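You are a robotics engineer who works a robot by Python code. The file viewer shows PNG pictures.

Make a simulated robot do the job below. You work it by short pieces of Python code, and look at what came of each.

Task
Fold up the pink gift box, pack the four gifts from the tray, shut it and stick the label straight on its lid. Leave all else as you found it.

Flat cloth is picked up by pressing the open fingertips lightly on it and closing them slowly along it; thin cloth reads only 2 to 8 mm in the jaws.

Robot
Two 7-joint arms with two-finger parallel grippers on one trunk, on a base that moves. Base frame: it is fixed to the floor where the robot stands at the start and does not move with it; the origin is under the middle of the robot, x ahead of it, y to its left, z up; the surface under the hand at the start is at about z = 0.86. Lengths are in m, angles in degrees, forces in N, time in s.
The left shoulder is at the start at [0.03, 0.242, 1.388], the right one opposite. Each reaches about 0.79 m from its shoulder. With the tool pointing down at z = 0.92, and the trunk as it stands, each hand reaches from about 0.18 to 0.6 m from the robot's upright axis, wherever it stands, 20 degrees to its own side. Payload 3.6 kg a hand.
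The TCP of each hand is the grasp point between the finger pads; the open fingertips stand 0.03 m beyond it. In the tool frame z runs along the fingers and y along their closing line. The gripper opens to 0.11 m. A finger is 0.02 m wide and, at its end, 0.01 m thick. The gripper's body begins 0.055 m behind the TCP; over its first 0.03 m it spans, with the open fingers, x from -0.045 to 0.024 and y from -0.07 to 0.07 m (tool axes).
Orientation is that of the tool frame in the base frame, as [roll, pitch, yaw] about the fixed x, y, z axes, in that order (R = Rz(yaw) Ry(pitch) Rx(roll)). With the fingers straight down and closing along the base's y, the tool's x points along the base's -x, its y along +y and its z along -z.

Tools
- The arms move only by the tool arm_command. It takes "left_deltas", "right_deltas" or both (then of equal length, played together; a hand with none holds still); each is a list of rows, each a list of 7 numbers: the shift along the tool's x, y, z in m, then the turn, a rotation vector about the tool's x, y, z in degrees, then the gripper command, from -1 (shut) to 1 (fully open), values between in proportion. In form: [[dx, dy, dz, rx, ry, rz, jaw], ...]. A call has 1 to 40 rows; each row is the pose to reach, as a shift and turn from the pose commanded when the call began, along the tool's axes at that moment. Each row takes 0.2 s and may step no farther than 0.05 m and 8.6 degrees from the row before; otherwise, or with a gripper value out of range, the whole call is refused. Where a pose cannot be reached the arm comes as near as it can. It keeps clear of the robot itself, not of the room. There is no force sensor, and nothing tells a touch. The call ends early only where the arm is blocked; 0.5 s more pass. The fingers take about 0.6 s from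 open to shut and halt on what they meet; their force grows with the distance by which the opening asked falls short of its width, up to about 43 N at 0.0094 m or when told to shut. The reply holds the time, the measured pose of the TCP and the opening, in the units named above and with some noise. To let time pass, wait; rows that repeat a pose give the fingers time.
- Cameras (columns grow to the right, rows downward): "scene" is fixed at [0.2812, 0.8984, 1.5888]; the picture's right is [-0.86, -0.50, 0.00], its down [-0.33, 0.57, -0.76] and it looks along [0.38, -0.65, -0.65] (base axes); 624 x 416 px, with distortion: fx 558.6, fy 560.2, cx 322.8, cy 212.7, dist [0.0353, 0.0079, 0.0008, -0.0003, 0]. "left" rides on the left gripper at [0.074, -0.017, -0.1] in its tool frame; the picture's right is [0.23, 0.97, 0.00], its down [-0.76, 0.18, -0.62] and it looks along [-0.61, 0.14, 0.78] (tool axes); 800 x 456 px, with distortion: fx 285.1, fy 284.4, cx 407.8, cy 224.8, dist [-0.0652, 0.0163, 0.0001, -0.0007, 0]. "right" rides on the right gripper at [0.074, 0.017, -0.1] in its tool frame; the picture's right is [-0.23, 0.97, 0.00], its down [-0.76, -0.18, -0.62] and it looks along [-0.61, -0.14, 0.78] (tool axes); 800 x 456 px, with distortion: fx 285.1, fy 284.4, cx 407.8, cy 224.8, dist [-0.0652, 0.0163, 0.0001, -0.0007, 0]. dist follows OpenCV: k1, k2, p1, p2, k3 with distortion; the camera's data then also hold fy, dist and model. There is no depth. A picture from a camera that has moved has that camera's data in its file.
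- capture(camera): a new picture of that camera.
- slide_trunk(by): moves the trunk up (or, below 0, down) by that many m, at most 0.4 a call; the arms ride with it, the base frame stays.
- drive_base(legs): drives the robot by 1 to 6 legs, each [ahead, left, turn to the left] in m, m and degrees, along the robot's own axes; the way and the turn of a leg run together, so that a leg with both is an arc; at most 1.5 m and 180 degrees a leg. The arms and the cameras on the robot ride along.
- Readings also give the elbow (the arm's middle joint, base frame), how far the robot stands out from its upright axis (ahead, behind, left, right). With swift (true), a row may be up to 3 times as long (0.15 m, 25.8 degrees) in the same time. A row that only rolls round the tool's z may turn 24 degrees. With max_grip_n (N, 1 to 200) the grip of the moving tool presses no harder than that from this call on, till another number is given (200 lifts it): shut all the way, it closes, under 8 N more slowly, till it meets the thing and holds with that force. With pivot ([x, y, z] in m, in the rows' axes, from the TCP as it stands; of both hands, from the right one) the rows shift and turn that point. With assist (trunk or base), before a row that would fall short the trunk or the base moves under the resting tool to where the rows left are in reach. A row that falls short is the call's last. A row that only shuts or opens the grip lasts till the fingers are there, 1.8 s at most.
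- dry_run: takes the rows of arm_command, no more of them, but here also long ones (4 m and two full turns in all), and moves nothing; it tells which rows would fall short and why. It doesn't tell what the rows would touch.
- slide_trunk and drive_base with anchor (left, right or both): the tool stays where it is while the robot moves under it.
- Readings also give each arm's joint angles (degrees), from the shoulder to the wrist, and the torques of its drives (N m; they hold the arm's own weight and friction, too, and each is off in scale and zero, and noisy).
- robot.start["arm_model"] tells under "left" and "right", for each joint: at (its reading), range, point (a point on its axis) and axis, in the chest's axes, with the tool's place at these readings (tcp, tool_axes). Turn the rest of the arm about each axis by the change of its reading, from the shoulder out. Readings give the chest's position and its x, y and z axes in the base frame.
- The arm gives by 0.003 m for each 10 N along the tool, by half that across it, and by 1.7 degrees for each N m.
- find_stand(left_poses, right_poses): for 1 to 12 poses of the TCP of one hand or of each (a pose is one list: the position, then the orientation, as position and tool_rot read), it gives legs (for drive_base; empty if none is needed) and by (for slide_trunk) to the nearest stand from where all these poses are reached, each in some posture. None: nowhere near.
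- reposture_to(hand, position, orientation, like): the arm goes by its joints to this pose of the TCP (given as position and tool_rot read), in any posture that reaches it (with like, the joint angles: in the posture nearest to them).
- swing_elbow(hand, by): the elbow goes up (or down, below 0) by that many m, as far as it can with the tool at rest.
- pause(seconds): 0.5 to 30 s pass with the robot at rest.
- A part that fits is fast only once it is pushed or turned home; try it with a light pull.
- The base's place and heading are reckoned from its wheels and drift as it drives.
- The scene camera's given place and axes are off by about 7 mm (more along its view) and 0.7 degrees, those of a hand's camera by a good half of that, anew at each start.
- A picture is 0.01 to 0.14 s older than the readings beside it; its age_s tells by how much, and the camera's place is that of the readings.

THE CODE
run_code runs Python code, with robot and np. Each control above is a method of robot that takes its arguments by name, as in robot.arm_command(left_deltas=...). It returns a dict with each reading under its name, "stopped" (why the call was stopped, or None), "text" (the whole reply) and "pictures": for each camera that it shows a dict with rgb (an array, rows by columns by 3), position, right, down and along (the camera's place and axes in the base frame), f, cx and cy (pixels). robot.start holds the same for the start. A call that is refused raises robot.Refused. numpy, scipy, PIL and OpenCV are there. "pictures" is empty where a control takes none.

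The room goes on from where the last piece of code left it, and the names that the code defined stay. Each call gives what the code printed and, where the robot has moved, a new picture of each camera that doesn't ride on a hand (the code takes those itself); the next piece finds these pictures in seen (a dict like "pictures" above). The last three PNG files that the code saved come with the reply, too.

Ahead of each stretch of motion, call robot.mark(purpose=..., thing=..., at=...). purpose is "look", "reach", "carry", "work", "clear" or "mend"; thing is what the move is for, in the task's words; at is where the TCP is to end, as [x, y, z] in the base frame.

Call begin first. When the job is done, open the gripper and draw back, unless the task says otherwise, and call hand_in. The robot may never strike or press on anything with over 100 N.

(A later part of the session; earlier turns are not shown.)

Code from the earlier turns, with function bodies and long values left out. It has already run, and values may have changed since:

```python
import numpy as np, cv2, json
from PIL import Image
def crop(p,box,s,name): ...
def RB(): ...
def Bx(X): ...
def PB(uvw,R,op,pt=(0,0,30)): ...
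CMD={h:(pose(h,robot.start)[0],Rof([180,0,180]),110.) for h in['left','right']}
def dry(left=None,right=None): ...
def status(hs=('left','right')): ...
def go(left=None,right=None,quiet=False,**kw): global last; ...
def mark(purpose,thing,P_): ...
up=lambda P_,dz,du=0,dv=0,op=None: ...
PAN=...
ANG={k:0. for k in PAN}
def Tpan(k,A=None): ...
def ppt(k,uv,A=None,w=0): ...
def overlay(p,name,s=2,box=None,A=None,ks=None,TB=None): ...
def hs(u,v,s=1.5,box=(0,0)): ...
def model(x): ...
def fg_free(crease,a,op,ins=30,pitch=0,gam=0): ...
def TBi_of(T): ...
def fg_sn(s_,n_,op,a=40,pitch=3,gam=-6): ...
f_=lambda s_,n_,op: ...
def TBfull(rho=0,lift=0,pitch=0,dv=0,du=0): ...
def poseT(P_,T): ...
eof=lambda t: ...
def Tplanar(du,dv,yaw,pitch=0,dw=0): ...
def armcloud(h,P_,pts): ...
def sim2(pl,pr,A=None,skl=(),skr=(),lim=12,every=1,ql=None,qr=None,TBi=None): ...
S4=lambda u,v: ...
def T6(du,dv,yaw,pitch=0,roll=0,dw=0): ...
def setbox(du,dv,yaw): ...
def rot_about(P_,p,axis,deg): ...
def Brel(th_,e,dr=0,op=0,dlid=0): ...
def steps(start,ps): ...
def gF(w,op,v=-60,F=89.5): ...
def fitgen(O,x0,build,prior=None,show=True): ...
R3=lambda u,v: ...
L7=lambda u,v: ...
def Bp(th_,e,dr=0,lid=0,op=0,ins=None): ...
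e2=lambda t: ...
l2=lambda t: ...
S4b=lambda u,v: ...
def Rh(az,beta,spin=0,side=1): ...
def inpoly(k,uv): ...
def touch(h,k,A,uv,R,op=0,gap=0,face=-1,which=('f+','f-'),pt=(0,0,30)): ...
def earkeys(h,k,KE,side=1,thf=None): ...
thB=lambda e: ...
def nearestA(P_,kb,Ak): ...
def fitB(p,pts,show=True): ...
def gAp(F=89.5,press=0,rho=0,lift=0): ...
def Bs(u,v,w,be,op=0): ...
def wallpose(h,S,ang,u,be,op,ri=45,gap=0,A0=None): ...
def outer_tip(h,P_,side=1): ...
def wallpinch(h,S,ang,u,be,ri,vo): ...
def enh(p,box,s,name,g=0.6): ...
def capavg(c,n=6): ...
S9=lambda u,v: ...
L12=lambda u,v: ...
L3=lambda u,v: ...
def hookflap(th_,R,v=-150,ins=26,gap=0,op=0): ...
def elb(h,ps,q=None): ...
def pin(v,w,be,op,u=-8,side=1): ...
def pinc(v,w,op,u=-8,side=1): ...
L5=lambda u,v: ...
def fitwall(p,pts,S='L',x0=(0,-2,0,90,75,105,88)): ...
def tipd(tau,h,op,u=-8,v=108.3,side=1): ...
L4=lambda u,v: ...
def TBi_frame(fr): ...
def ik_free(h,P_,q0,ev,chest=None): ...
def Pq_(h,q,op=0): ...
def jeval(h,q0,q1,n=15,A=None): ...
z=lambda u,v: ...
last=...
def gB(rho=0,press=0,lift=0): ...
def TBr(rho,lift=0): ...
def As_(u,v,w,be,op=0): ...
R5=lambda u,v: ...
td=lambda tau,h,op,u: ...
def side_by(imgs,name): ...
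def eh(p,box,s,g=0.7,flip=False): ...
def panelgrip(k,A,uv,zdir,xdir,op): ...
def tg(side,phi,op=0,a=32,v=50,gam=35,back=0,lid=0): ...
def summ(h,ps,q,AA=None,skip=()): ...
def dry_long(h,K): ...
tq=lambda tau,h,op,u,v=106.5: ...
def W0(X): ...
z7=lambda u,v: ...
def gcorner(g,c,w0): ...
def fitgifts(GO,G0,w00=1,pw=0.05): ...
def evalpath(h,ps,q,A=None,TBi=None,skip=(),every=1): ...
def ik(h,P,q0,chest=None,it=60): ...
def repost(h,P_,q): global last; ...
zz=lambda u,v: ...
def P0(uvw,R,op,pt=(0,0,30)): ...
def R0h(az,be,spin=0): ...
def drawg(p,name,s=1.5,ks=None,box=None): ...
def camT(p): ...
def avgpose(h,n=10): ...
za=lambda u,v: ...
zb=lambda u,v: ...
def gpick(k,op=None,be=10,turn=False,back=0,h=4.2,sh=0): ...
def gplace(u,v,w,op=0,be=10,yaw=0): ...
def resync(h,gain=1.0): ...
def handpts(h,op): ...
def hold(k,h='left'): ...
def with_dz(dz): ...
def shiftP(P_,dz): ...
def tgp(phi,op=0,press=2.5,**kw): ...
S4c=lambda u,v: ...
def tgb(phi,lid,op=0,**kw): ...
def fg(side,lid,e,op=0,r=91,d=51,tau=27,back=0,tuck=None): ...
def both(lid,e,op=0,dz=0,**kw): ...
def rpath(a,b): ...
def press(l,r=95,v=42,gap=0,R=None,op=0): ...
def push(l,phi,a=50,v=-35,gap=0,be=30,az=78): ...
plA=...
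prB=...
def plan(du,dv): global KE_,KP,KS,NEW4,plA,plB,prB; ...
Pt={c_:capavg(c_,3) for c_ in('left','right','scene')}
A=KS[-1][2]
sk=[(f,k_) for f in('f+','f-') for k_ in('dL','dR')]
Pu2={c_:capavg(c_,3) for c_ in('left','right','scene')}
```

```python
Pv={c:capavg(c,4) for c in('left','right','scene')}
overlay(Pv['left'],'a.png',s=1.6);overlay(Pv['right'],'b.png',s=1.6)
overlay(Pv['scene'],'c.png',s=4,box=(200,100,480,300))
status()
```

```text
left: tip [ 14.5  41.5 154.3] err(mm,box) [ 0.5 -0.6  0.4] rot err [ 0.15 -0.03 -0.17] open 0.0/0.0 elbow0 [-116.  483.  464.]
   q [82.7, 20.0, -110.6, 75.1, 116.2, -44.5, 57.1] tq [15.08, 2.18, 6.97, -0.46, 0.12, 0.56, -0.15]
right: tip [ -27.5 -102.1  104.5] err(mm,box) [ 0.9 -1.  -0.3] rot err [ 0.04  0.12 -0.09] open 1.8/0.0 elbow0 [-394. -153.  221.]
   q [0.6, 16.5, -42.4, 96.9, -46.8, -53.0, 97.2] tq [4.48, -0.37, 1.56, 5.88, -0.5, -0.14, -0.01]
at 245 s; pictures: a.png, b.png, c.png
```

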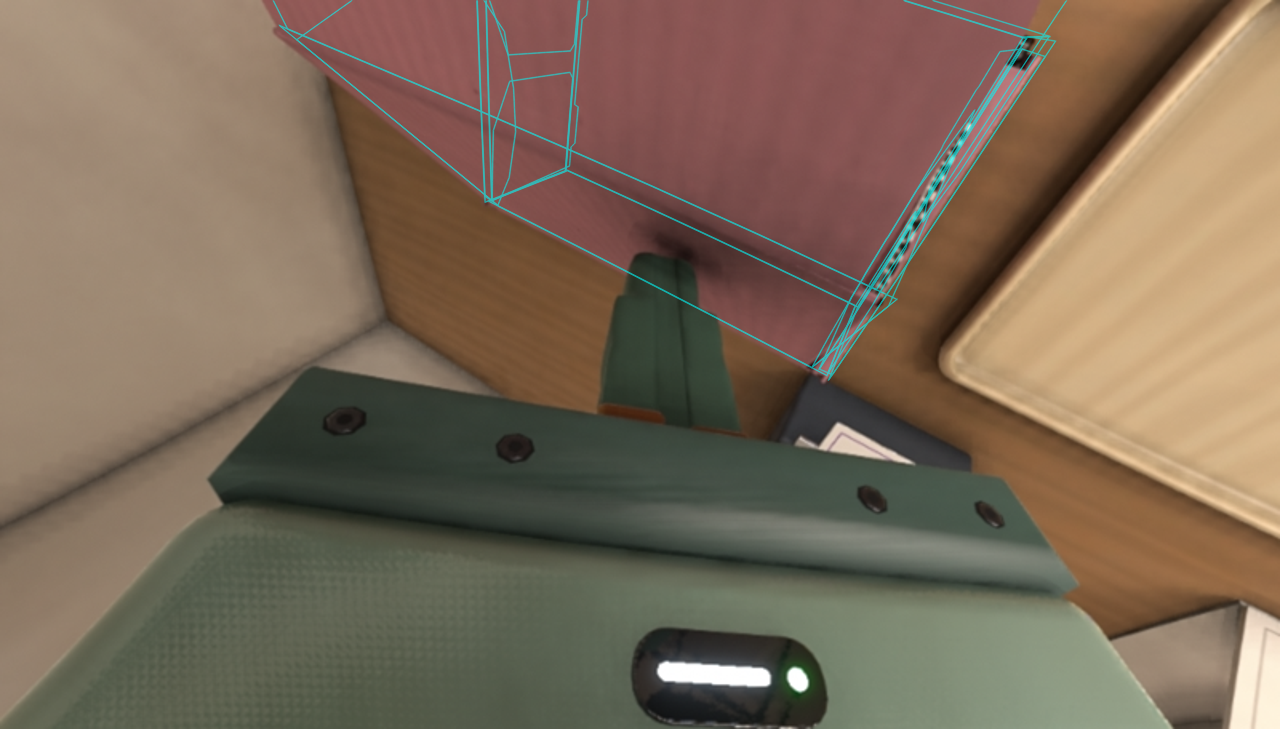

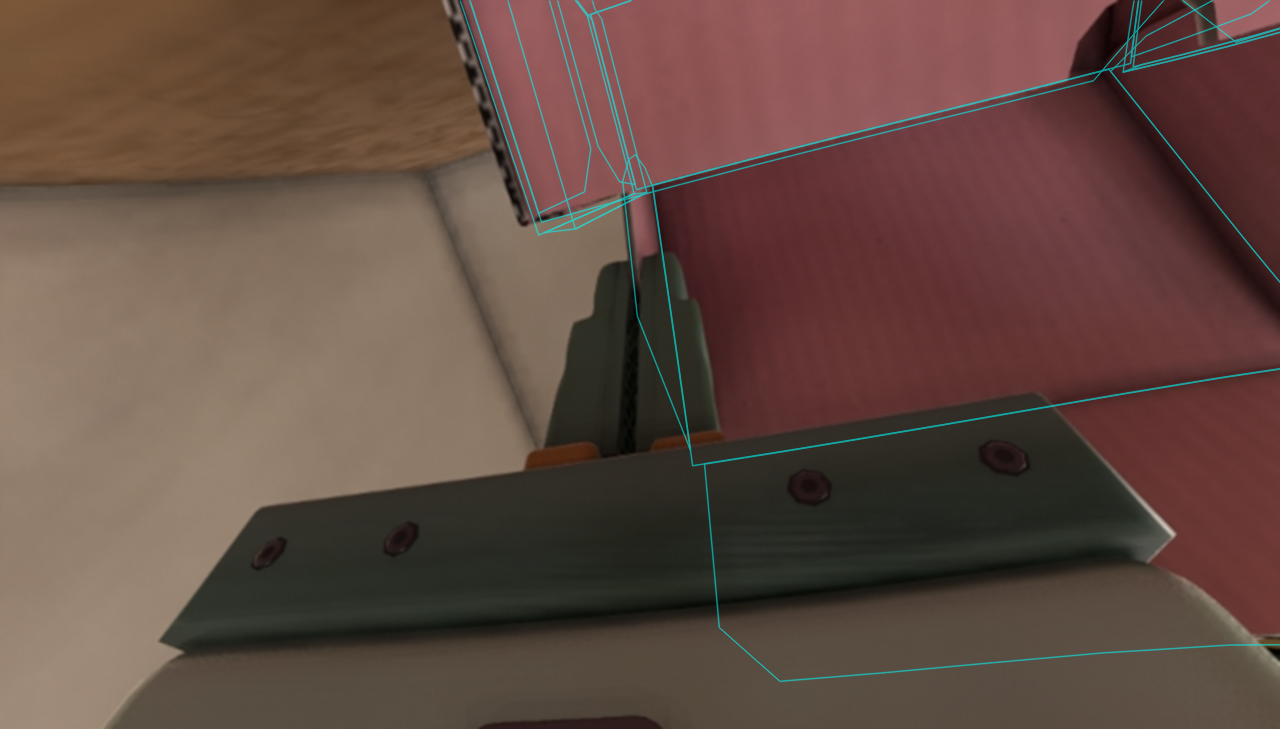

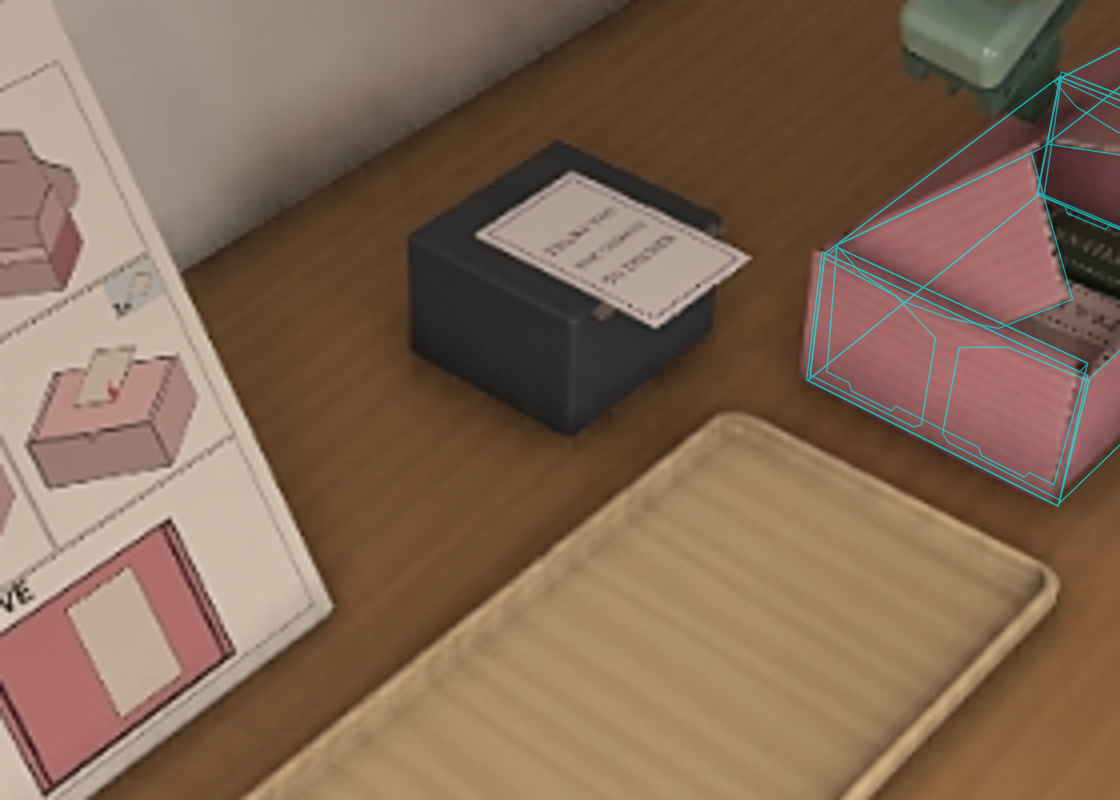

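```python
overlay(Pv['scene'],'c.png',s=4,box=(360,70,624,270))
crop(Pv['scene'],(360,70,624,270),4,'a.png') if False else Image.fromarray(Pv['scene']['rgb']).crop((360,70,624,270)).resize((1056,800),Image.BICUBIC).save('a.png')
print(len(prB),steps(CMD['right'],prB).round(1).tolist())
print(dry(right=prB))
sim2(None,prB,A=ANG,skl=(('f1','lid'),('f2','lid')),lim=12)
```

```text
10 [[0.0, 0.0], [16.2, 0.0], [29.3, 1.1], [29.0, 6.2], [26.5, 7.4], [26.9, 7.4], [29.4, 6.6], [28.3, 6.0], [29.4, 3.5], [11.8, 1.4]]
every row is in reach
 0 |L [ 14  42 154] e0 dq0 m36j3 el483 {'f+:lid': 0, 'f-:lid': 3} |R [ -28 -101  105] e0 dq0 m40j2 el-153 {'f-:dR': 9} hh119
 1 |L [ 14  42 154] e0 dq0 m36j3 el483 {'f+:lid': 0, 'f-:lid': 3} |R [ -44 -101  109] e0 dq3 m40j2 el-157 {'f+:dR': 12, 'f-:dR': 8} hh122
 2 |L [ 14  42 154] e0 dq0 m36j3 el483 {'f+:lid': 0, 'f-:lid': 3} |R [-72 -99 119] e0 dq6 m38j4 el-163 {} hh120
 3 |L [ 14  42 154] e0 dq0 m36j3 el483 {'f+:lid': 0, 'f-:lid': 3} |R [-94 -91 135] e0 dq13 m29j4 el-168 {} hh111
 4 |L [ 14  42 154] e0 dq0 m36j3 el483 {'f+:lid': 0, 'f-:lid': 3} |R [-111  -82  151] e0 dq15 m20j4 el-164 {} hh102
 5 |L [ 14  42 154] e0 dq0 m36j3 el483 {'f+:lid': 0, 'f-:lid': 3} |R [-119  -71  173] e0 dq15 m14j4 el-141 {} hh91
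 6 |L [ 14  42 154] e0 dq0 m36j3 el483 {'f+:lid': 0, 'f-:lid': 3} |R [-115  -58  196] e0 dq15 m12j4 el-97 {} hh80
 7 |L [ 14  42 154] e0 dq0 m36j3 el483 {'f+:lid': 0, 'f-:lid': 3} |R [-98 -43 210] e0 dq12 m15j4 el-49 {} hh65
 8 |L [ 14  42 154] e0 dq0 m36j3 el483 {'f+:lid': 0, 'f-:lid': 3} |R [-73 -31 207] e0 dq7 m15j2 el-27 {'f+:tuck': 10, 'f-:tuck': 9} hh44
 9 |L [ 14  42 154] e0 dq0 m36j3 el483 {'f+:lid': 0, 'f-:lid': 3} |R [-63 -25 206] e0 dq3 m14j2 el-19 {'f+:tuck': 11, 'f-:tuck': 10} hh37
at 245 s; pictures: scene, c.png, a.png
```

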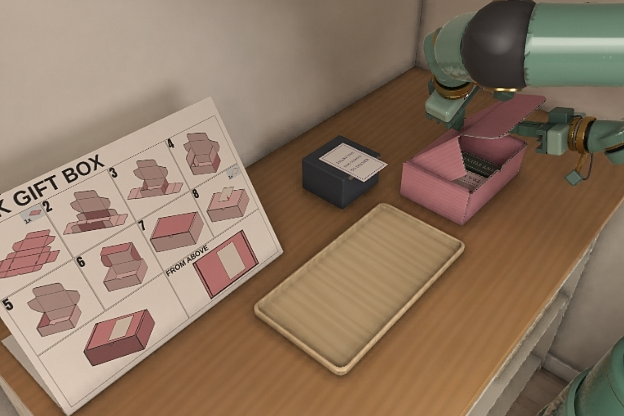

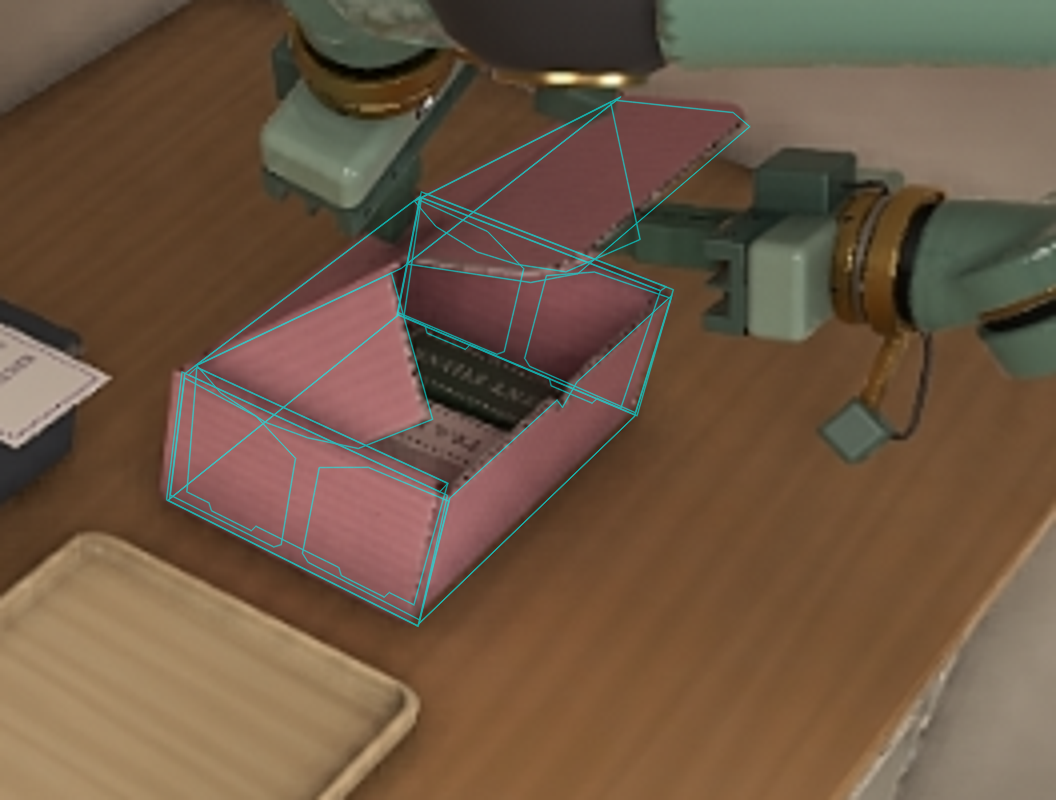

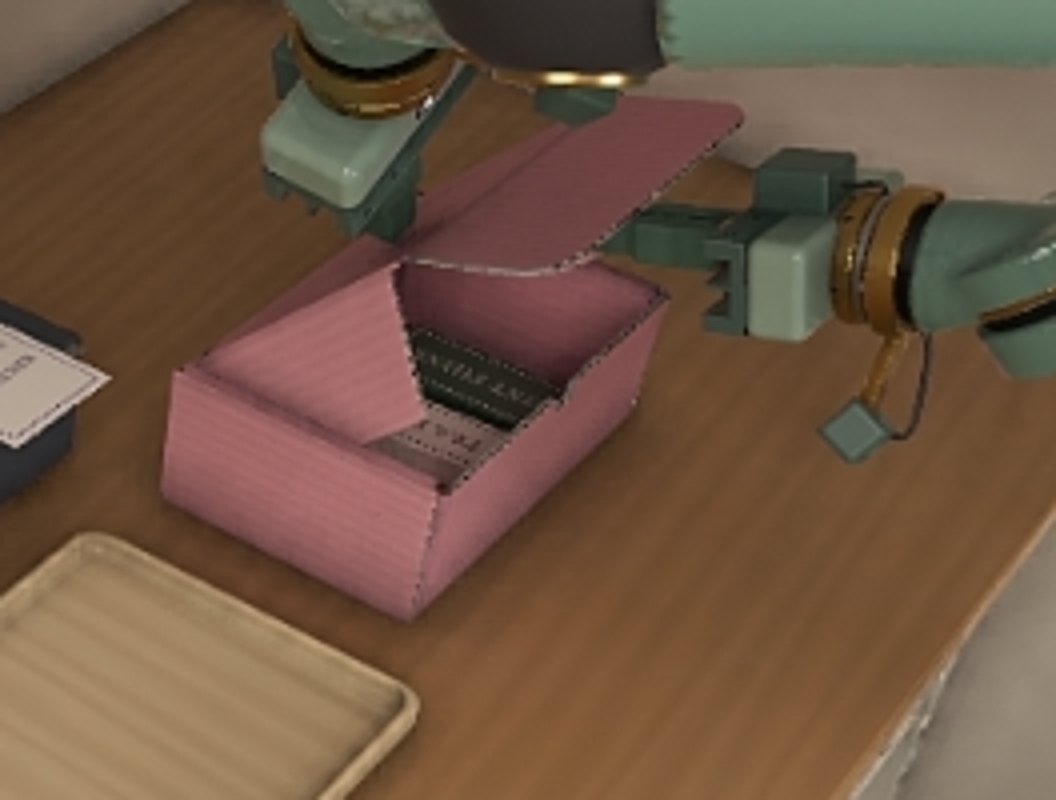

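```python
mark('clear','right dust flap of the gift box',prB[3])
go(right=prB[:4],quiet=True)
Pw0=capavg('right',2)
mark('reach','tuck flap of the gift box lid',prB[-1])
go(right=prB[4:])
print([l for l in last['text'].split('\n') if 'stand' in l][:2])
Pw={c:capavg(c,4) for c in('left','right','scene')}
overlay(Pw0,'a.png',s=1.6);overlay(Pw['right'],'b.png',s=1.6)
overlay(Pw['scene'],'c.png',s=4,box=(360,70,624,270))
```

```text
right: tip [-63.  -26.  205.6] err(mm,box) [ 0.  -0.5 -0. ] rot err [ 0.1   0.19 -0.13] open 0.0/0.0 elbow0 [-338.  -43.  222.]
   q [10.0, -5.3, -29.2, 119.7, 28.3, -117.0, 65.2] tq [7.62, -3.53, -0.31, 5.47, -0.21, 0.28, 0.0]
['stands out: [0.551, 0.282, 0.399, 0.3]']
at 248 s; pictures: scene, a.png, b.png, c.png
```

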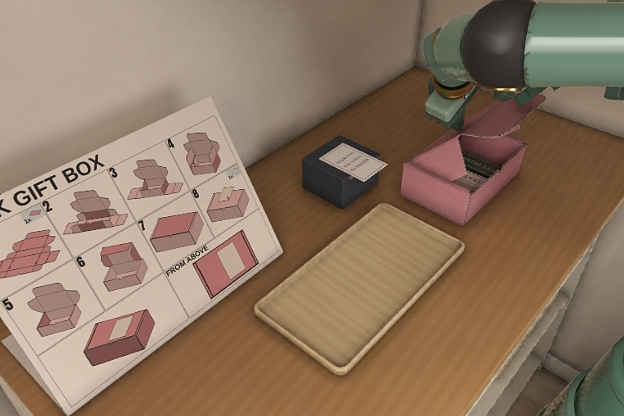

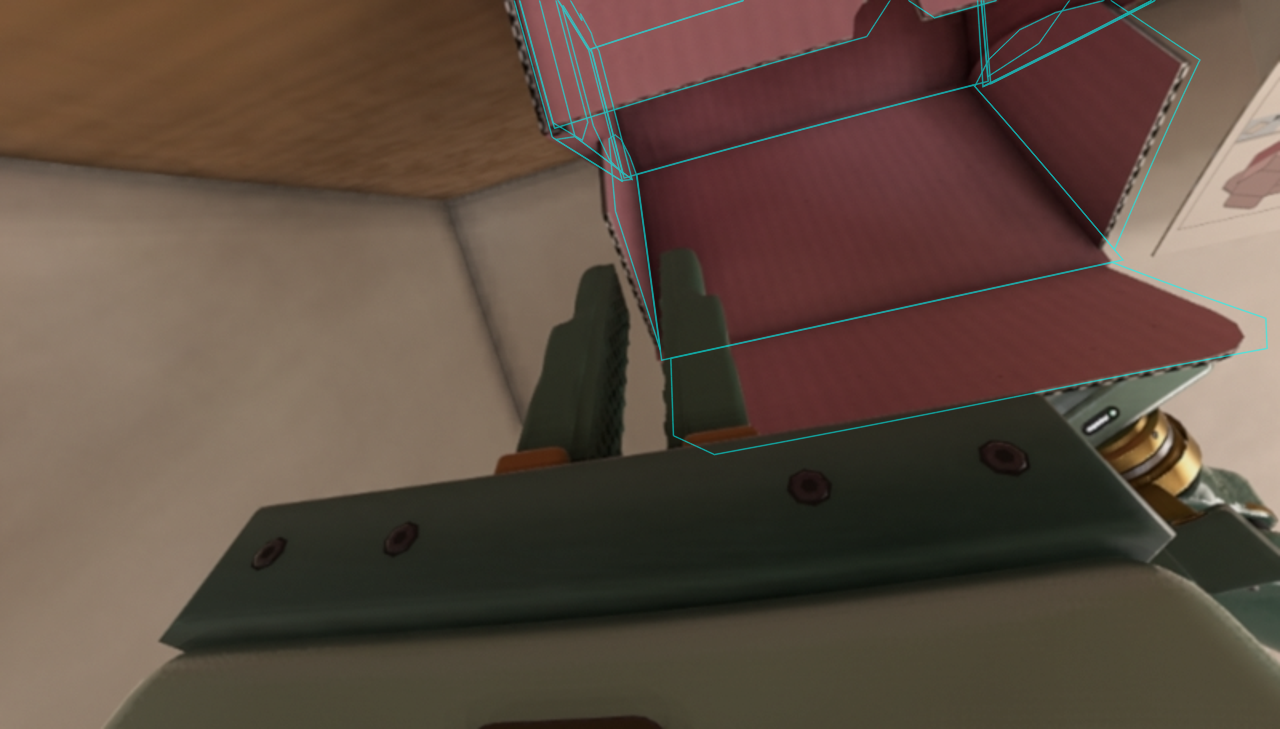

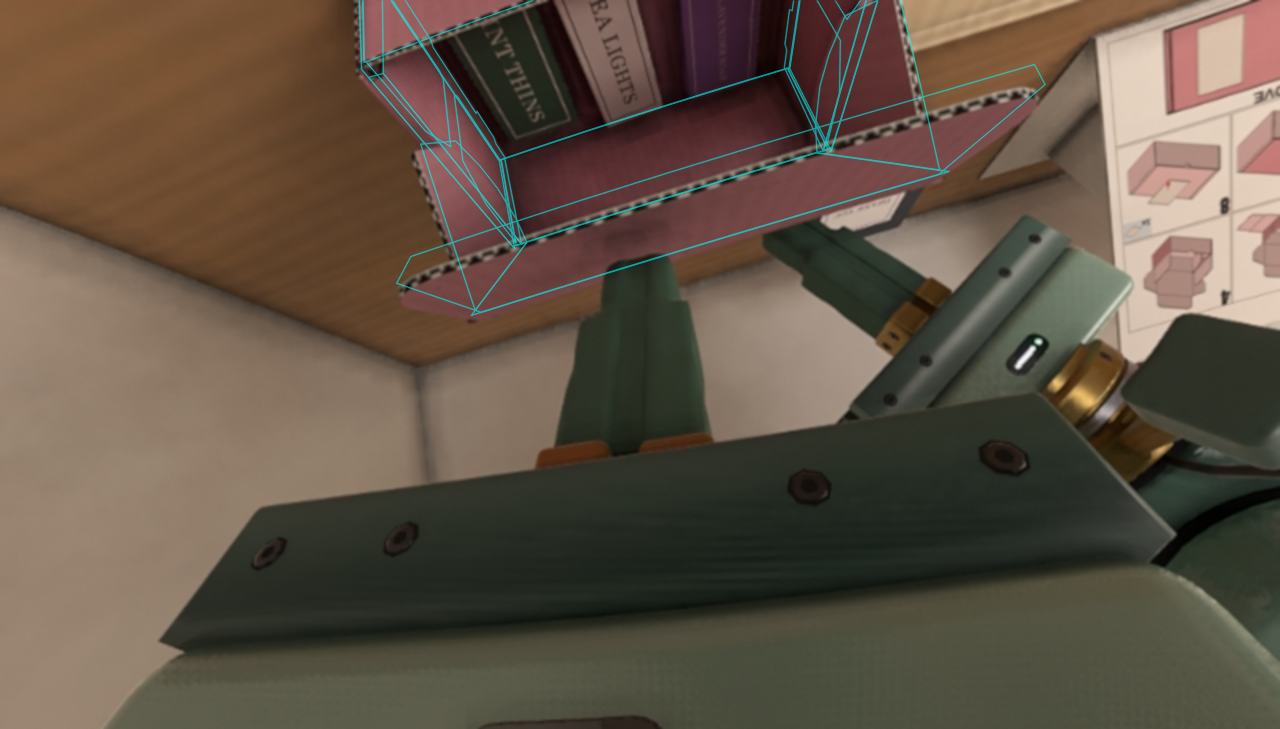

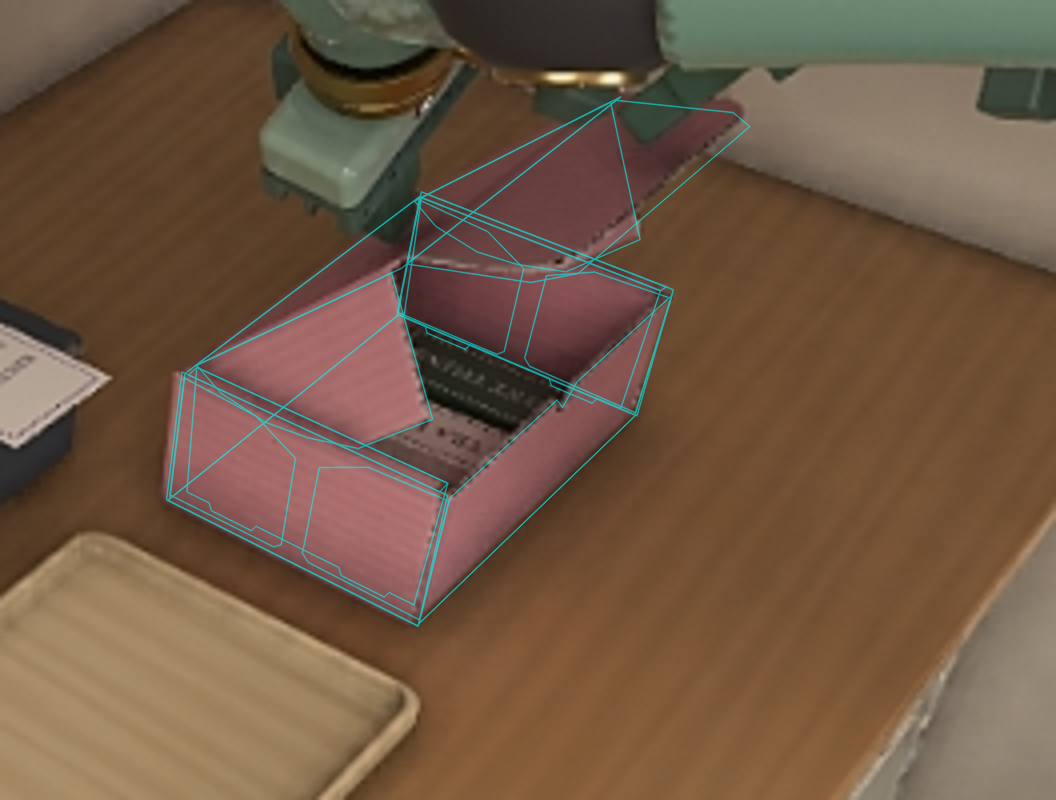

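```python
def zoom(p,box,s,name,grid=20,gain=True):
    im=Image.fromarray(p['rgb']).crop(box).resize((int((box[2]-box[0])*s),int((box[3]-box[1])*s)),Image.BICUBIC);a=np.array(im).astype(float)
    if gain: a=255*(a/255)**0.7
    a=np.ascontiguousarray(a.clip(0,255).astype(np.uint8))
    for x in range(int(np.ceil(box[0]/grid))*grid,box[2],grid):
        c=int((x+0.5-box[0])*s);cv2.line(a,(c,0),(c,8),(0,255,255),1);cv2.putText(a,str(x),(c-12,20),0,0.4,(255,255,0),1)
    for y in range(int(np.ceil(box[1]/grid))*grid,box[3],grid):
        r=int((y+0.5-box[1])*s);cv2.line(a,(0,r),(8,r),(0,255,255),1);cv2.putText(a,str(y),(10,r+4),0,0.4,(255,255,0),1)
    if name: Image.fromarray(a).save(name)
    return a
zoom(Pw['right'],(200,0,420,220),5,'a.png');zoom(Pw['right'],(450,0,670,160),5,'b.png')
overlay(Pw['left'],'c.png',s=3,box=(150,0,680,260))
```

```text
at 248 s; pictures: a.png, b.png, c.png
```

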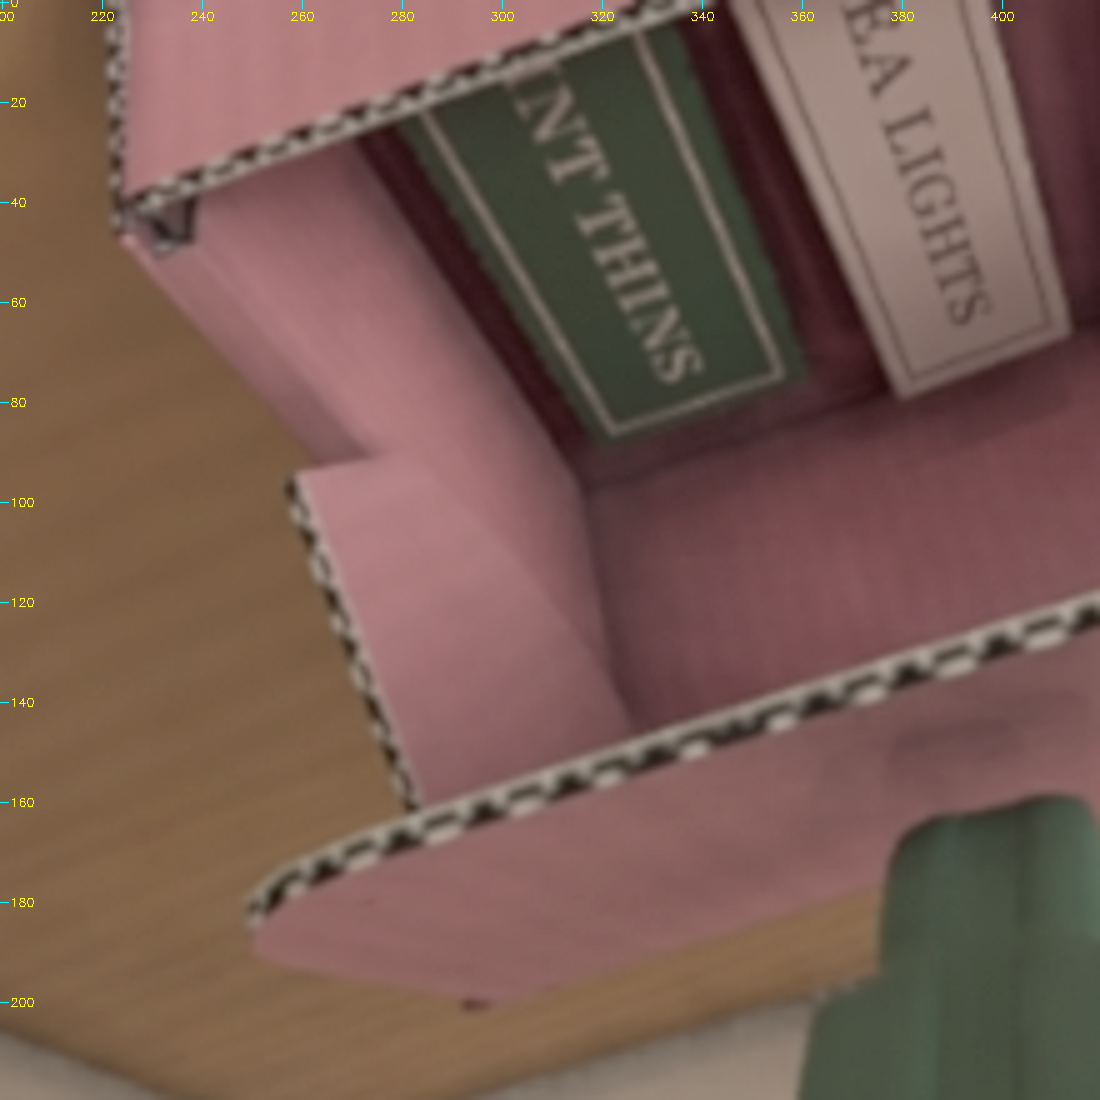

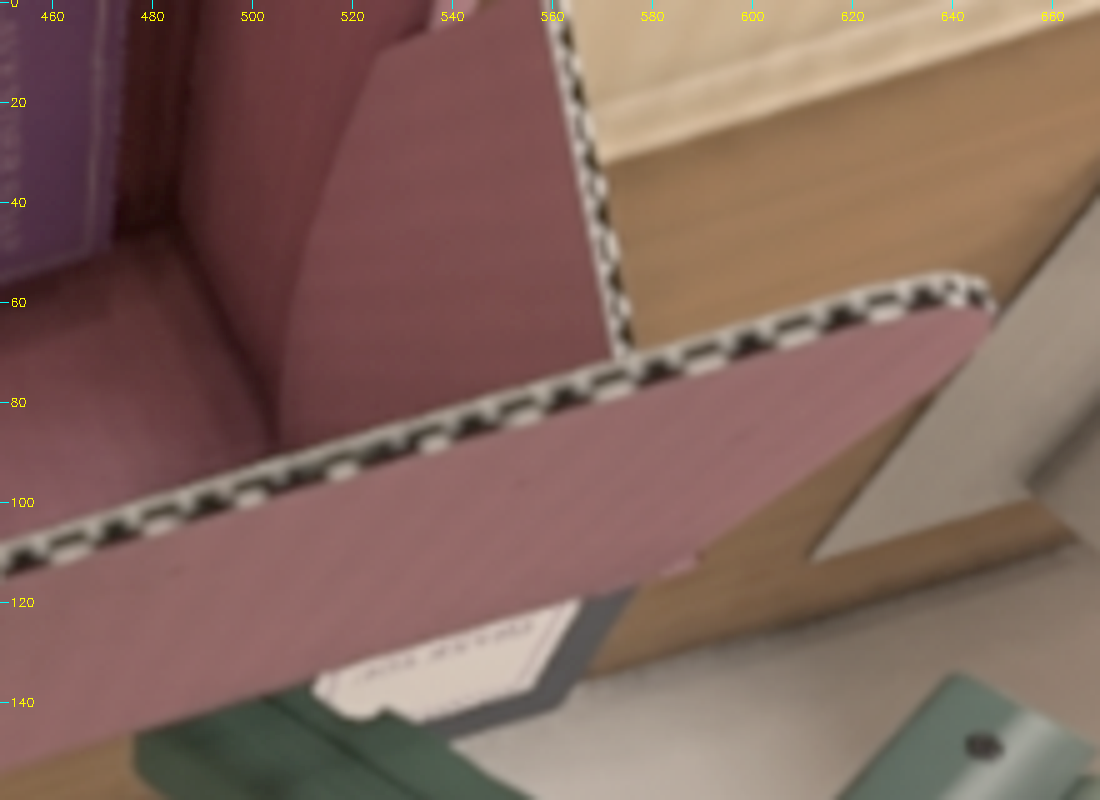

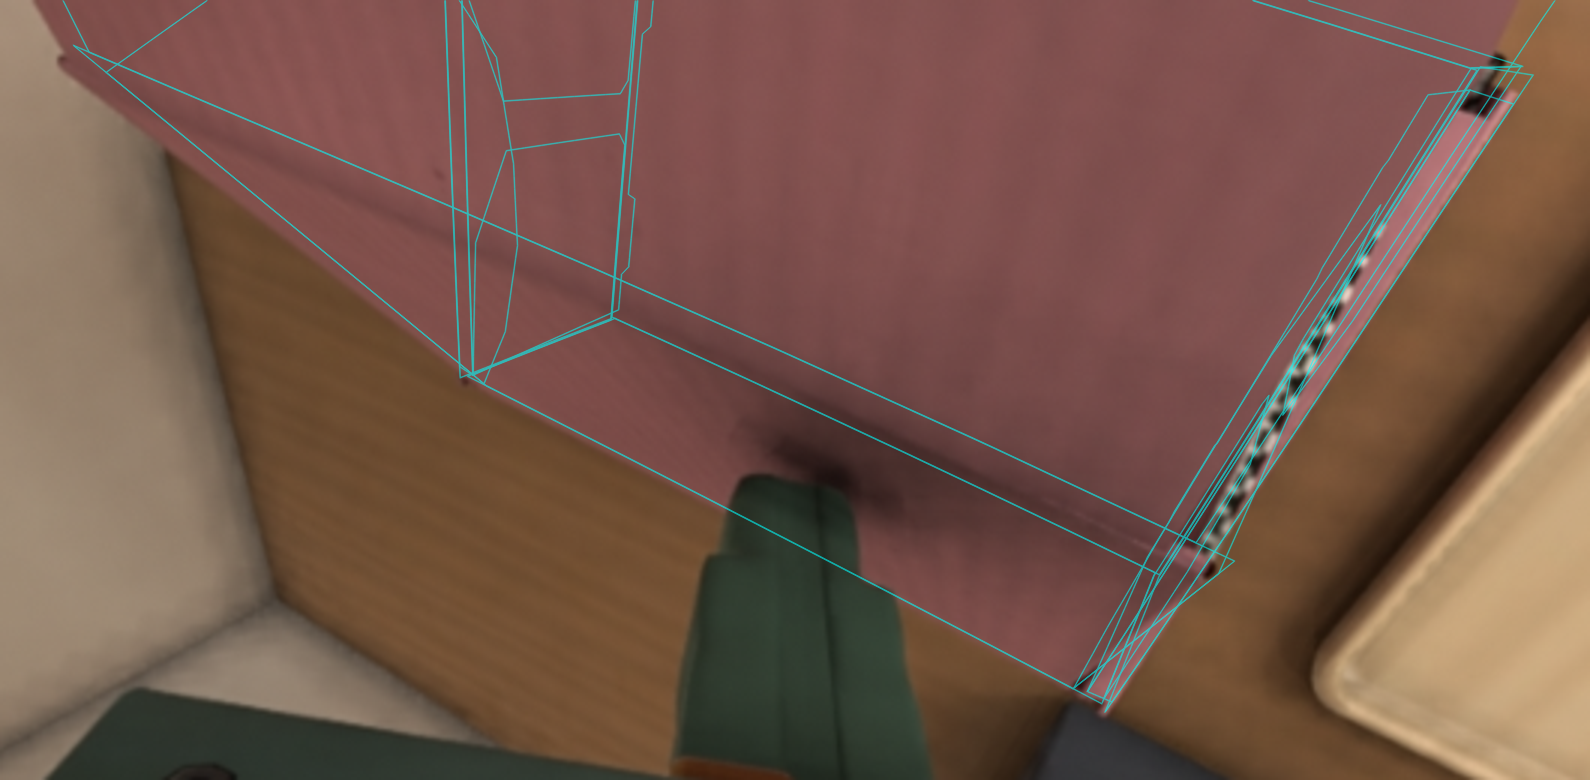

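```python
r_,l_=Pw['right'],Pw['left']
O=[(r_,'F',(-149,-111),(223.5,42)),(r_,'lid',(287,-102.5,-1),(293,200.5)),(r_,'lid',(287,102.5,-1),(588.5,112)),
   (r_,'tuck',(359,-83,-1),(263,175)),(r_,'tuck',(359,83,-1),(630,58)),(r_,'base',(71,-104),(316,97)),(r_,'base',(71,104),(485,45)),
   (l_,'lid',(287,-102.5,-1),(170.5,20)),(l_,'lid',(287,102.5,-1),(553.3,190)),(l_,'lid',(150,-102.5,-1),(304.6,127)),(l_,'lid',(150,102.5,-1),(510,229)),(l_,'F',(-149,111),(650,19))]
def build(x): return dict(ANG,lid=x[3],tuck=x[4]),T6(x[0],x[1],x[2])
x=fitgen(O,[0,0,0,45,31],build)
x=fitgen(O[:7],[0,0,0,45,31],build)
x=fitgen(O[7:],[0,0,0,45,31],build,prior=lambda x:[x[4]-31])
def build2(x): return dict(ANG,lid=x[3],tuck=x[4],F=x[5],B=x[6]),T6(x[0],x[1],x[2],dw=x[7])
x=fitgen(O,[0,0,0,45,31,89,90,0],build2)
```

```text
[ 1.3 -2.5  0.5 44.4 29.6] res [ 1.5  1.7  0.9  1.7 -0.2  0.2 -6.8  0.7  9.7 -2.1  1.   1.7 -0.3 -1.1
 -0.5  2.4 -4.3  0.3  4.9  3.2 -5.7  0.3 -0.   1.4]
[ 3.3 -3.   0.  44.4 30.5] res [ 2.9  2.8  1.3  2.2 -2.5  3.  -5.  -1.   5.7  0.3  0.5  2.6 -1.5  1.3]
[ 0.4 -2.   0.4 44.4 31. ] res [-0.5 -0.1 -1.3 -0.8  5.2  2.2 -4.8 -0.1  2.7  0.1  0. ]
[ 2.2 -2.5  0.5 43.3 29.4 87.9 90.7 -1.8] res [ 0.8 -1.2  1.   0.3 -1.5 -0.6 -5.7  0.3  8.  -1.3  1.   1.  -1.  -1.4
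  2.3  3.3 -4.8  0.3  6.2  2.4 -5.2 -1.   0.3  0.4]
at 248 s; pictures: none, as the robot has not moved
```

```python
setbox(2,-2.5,0.3);ANG.update(lid=44.5,tuck=30)
CORN=np.array([[x_,y_,30.] for x_ in(-10,10) for y_ in(-10,10)])
def rollpush(keys,a1=66,vc=-24,az=78,nsub=10):
    out=[];stick=None
    K=np.array(keys,float);ts=np.linspace(0,len(K)-1,(len(K)-1)*nsub+1)
    for j,t in enumerate(ts):
        l,phi,be=[np.interp(t,np.arange(len(K)),K[:,i]) for i in range(3)]
        A=dict(ANG,lid=l,tuck=phi);R=Rh(az,be,90-az,-1);Rk,tk=Tpan('tuck',A);Y=(CORN-[0,0,30])@(RB().T@R).T@Rk   # corners in tuck axes
        i=Y[:,2].argmax()
        if stick is None: c=np.array([287+a1-Y[i,0],vc,0])
        else: c=np.r_[stick[1]-Y[stick[0],:2],0]
        c[2]=-2.2-Y[i,2];stick=(i,(c+Y[i])[:2])
        if j%nsub==0: out.append((PB(Rk@c+tk,R,0),A,(stick[1]-[287,0]).round(1)))
    return out
keys=[(44.5,30,35),(45,41,34),(46,52,33),(47,63,32),(48,74,31),(49,85,30),(50,95,29),(51,103,28),(52,108,28),(55,108,28),(58,108,28),(61,107,28),(64,106,28),(66,105,28)]
KK=rollpush(keys)
for P_,A,s in KK: print(A['lid'],A['tuck'],s,Bx(P_[0]+P_[1]@[0,0,.03]).round(1),'tuck tip',ppt('tuck',(359,0),A,-2.2).round(1))
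pr=[k[0] for k in KK];pl=[press(k[1]['lid']) for k in KK]
print(steps(CMD['right'],pr).round(1).tolist());print(steps(CMD['left'],pl).round(1).tolist())
print(dry(pl,pr))
sim2(pl,pr,A=[k[1] for k in KK],lim=12)
```

```text
BOX in B0 [ 61.2 127.8   0. ] -0.1
44.5 30.0 [ 66.  -33.6] [-79.5 -24.  202.1] tuck tip [[-93.2   0.  196.9]]
45.0 41.0 [ 66.  -33.6] [-82.9 -24.  188.2] tuck tip [[-96.9   0.  181.9]]
46.0 52.0 [ 66.  -33.6] [-84.4 -24.  172.5] tuck tip [[-98.5   0.  165.2]]
47.0 63.0 [ 66.  -33.6] [-83.1 -23.9 157.1] tuck tip [[-97.    0.  148.7]]
48.0 74.0 [ 46.  -34.1] [-79.3 -23.9 143. ] tuck tip [[-92.4   0.  133.2]]
49.0 85.0 [ 46.  -34.1] [-75.4 -23.9 133.5] tuck tip [[-85.1   0.  119.3]]
50.0 95.0 [ 46.  -34.1] [-70.6 -23.9 125.7] tuck tip [[-76.4   0.  108.2]]
51.0 103.0 [ 46.  -34.1] [-66.1 -24.  120. ] tuck tip [[-68.4   0.  100.3]]
52.0 108.0 [ 46.  -34.1] [-63.3 -24.  116.1] tuck tip [[-63.    0.   95.2]]
55.0 108.0 [ 46.  -34.1] [-65.3 -24.  109.4] tuck tip [[-63.8   0.   88.2]]
58.0 108.0 [ 46.  -34.1] [-67.  -24.  102.6] tuck tip [[-64.2   0.   81. ]]
61.0 107.0 [ 46.  -34.1] [-69.1 -24.   96. ] tuck tip [[-65.4   0.   74.2]]
64.0 106.0 [ 46.  -34.1] [-70.9 -24.   89.2] tuck tip [[-66.3   0.   67.3]]
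66.0 105.0 [ 46.  -34.1] [-72.1 -24.   84.7] tuck tip [[-67.    0.   62.7]]
[[14.4, 1.0], [14.0, 1.0], [15.4, 1.0], [15.2, 1.0], [14.4, 1.0], [10.2, 1.0], [9.2, 1.0], [7.3, 1.0], [4.9, 0.0], [7.0, 0.0], [7.0, 0.0], [7.0, 0.0], [7.0, 0.0], [4.7, 0.0]]
[[3.5, 0.0], [0.9, 0.0], [1.7, 0.0], [1.7, 0.0], [1.7, 0.0], [1.7, 0.0], [1.7, 0.0], [1.7, 0.0], [1.7, 0.0], [5.2, 0.0], [5.3, 0.0], [5.3, 0.0], [5.3, 0.0], [3.6, 0.0]]
every row is in reach
 0 |L [ 15  42 154] e0 dq1 m37j3 el480 {'f+:lid': 0, 'f-:lid': 3} |R [-79 -24 202] e0 dq2 m18j2 el-40 {'f+:tuck': 1, 'f-:tuck': 0} hh40
 1 |L [ 14  42 154] e0 dq0 m36j3 el481 {'f+:lid': 0, 'f-:lid': 3} |R [-83 -24 188] e0 dq2 m19j2 el-46 {'f+:tuck': 1, 'f-:tuck': 0} hh34
 2 |L [ 13  42 153] e0 dq0 m36j3 el481 {'f+:lid': 0, 'f-:lid': 3} |R [-84 -24 172] e0 dq2 m20j2 el-52 {'f+:tuck': 1, 'f-:tuck': 0} hh28
 3 |L [ 11  42 152] e0 dq0 m36j3 el481 {'f+:lid': 0, 'f-:lid': 3} |R [-83 -24 157] e0 dq3 m21j2 el-58 {'f+:tuck': 1, 'f-:tuck': 0} hh27
 4 |L [ 10  42 151] e0 dq0 m36j3 el482 {'f+:lid': 0, 'f-:lid': 3} |R [-79 -24 143] e0 dq3 m22j2 el-61 {'f+:tuck': 1, 'f-:tuck': 0} hh28
 5 |L [  9  42 149] e0 dq0 m36j3 el482 {'f+:lid': 0, 'f-:lid': 3} |R [-75 -24 133] e0 dq2 m22j2 el-62 {'f+:tuck': 1, 'f-:tuck': 0} hh29
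 6 |L [  7  42 148] e0 dq0 m36j3 el483 {'f+:lid': 0, 'f-:lid': 4} |R [-71 -24 126] e0 dq2 m22j2 el-62 {'f+:tuck': 1, 'f-:tuck': 0} hh29
 7 |L [  6  42 147] e0 dq0 m35j3 el483 {'f+:lid': 0, 'f-:lid': 4} |R [-66 -24 120] e0 dq2 m22j2 el-60 {'f+:tuck': 1, 'f-:tuck': 0} hh30
 8 |L [  5  42 146] e0 dq0 m35j3 el483 {'f+:lid': 0, 'f-:lid': 4} |R [-63 -24 116] e0 dq1 m22j2 el-62 {'f+:tuck': 1, 'f-:tuck': 0} hh31
 9 |L [  1  42 142] e0 dq1 m35j3 el484 {'f+:lid': 0, 'f-:lid': 4} |R [-65 -24 109] e0 dq2 m23j2 el-65 {'f+:tuck': 1, 'f-:tuck': 0} hh32
10 |L [ -2  42 138] e0 dq1 m34j3 el485 {'f+:lid': 0, 'f-:lid': 4} |R [-67 -24 103] e0 dq2 m23j2 el-68 {'f+:tuck': 1, 'f-:tuck': 0} hh34
11 |L [ -5  42 134] e0 dq1 m34j3 el485 {'f+:lid': 0, 'f-:lid': 4} |R [-69 -24  96] e0 dq2 m24j2 el-71 {'f+:tuck': 1, 'f-:tuck': 0} hh35
12 |L [ -8  42 130] e0 dq1 m34j3 el485 {'f+:lid': 0, 'f-:lid': 4} |R [-71 -24  89] e0 dq2 m24j2 el-73 {'f+:F': 9, 'f+:tuck': 1, 'f-:F': 8, 'f-:tuck': 0} hh37
13 |L [-10  42 126] e0 dq1 m33j3 el485 {'f+:lid': 0, 'f-:lid': 4} |R [-72 -24  85] e0 dq1 m25j2 el-75 {'f+:F': 6, 'f+:tuck': 1, 'f-:F': 5, 'f-:tuck': 0} hh38
at 248 s; pictures: scene
```

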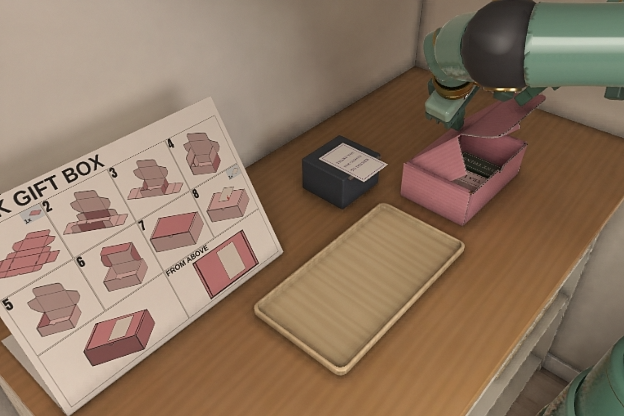

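```python
p0=up(pr[0],4) if False else (pr[0][0]+[0,0,0.005],pr[0][1],0.)
mark('work','tuck flap of the gift box lid',pr[8])
go(left=[CMD['left']]+pl[:9],right=[p0]+pr[:9])
ANG.update(lid=52,tuck=108)
Px={c:capavg(c,4) for c in('left','right','scene')}
overlay(Px['left'],'a.png',s=1.6);overlay(Px['right'],'b.png',s=1.6)
overlay(Px['scene'],'c.png',s=4,box=(360,70,624,270))
```

```text
left: tip [  5.6  41.7 145.7] err(mm,box) [ 0.8 -0.4 -0.2] rot err [ 0.15 -0.03 -0.17] open 0.0/0.0 elbow0 [-118.  484.  466.]
   q [82.1, 20.0, -111.5, 76.5, 113.7, -42.5, 58.7] tq [14.98, 1.42, 7.19, -0.35, 0.12, 0.47, -0.12]
right: tip [-63.6 -24.2 116.2] err(mm,box) [-0.4 -0.3  0.1] rot err [ 0.17 -0.17  0.11] open 0.0/0.0 elbow0 [-333.  -66.  225.]
   q [10.9, 0.2, -31.6, 105.8, 28.8, -105.6, 65.3] tq [6.8, -2.11, 1.19, 5.48, -0.36, -0.03, -0.05]
at 250 s; pictures: scene, a.png, b.png, c.png
```

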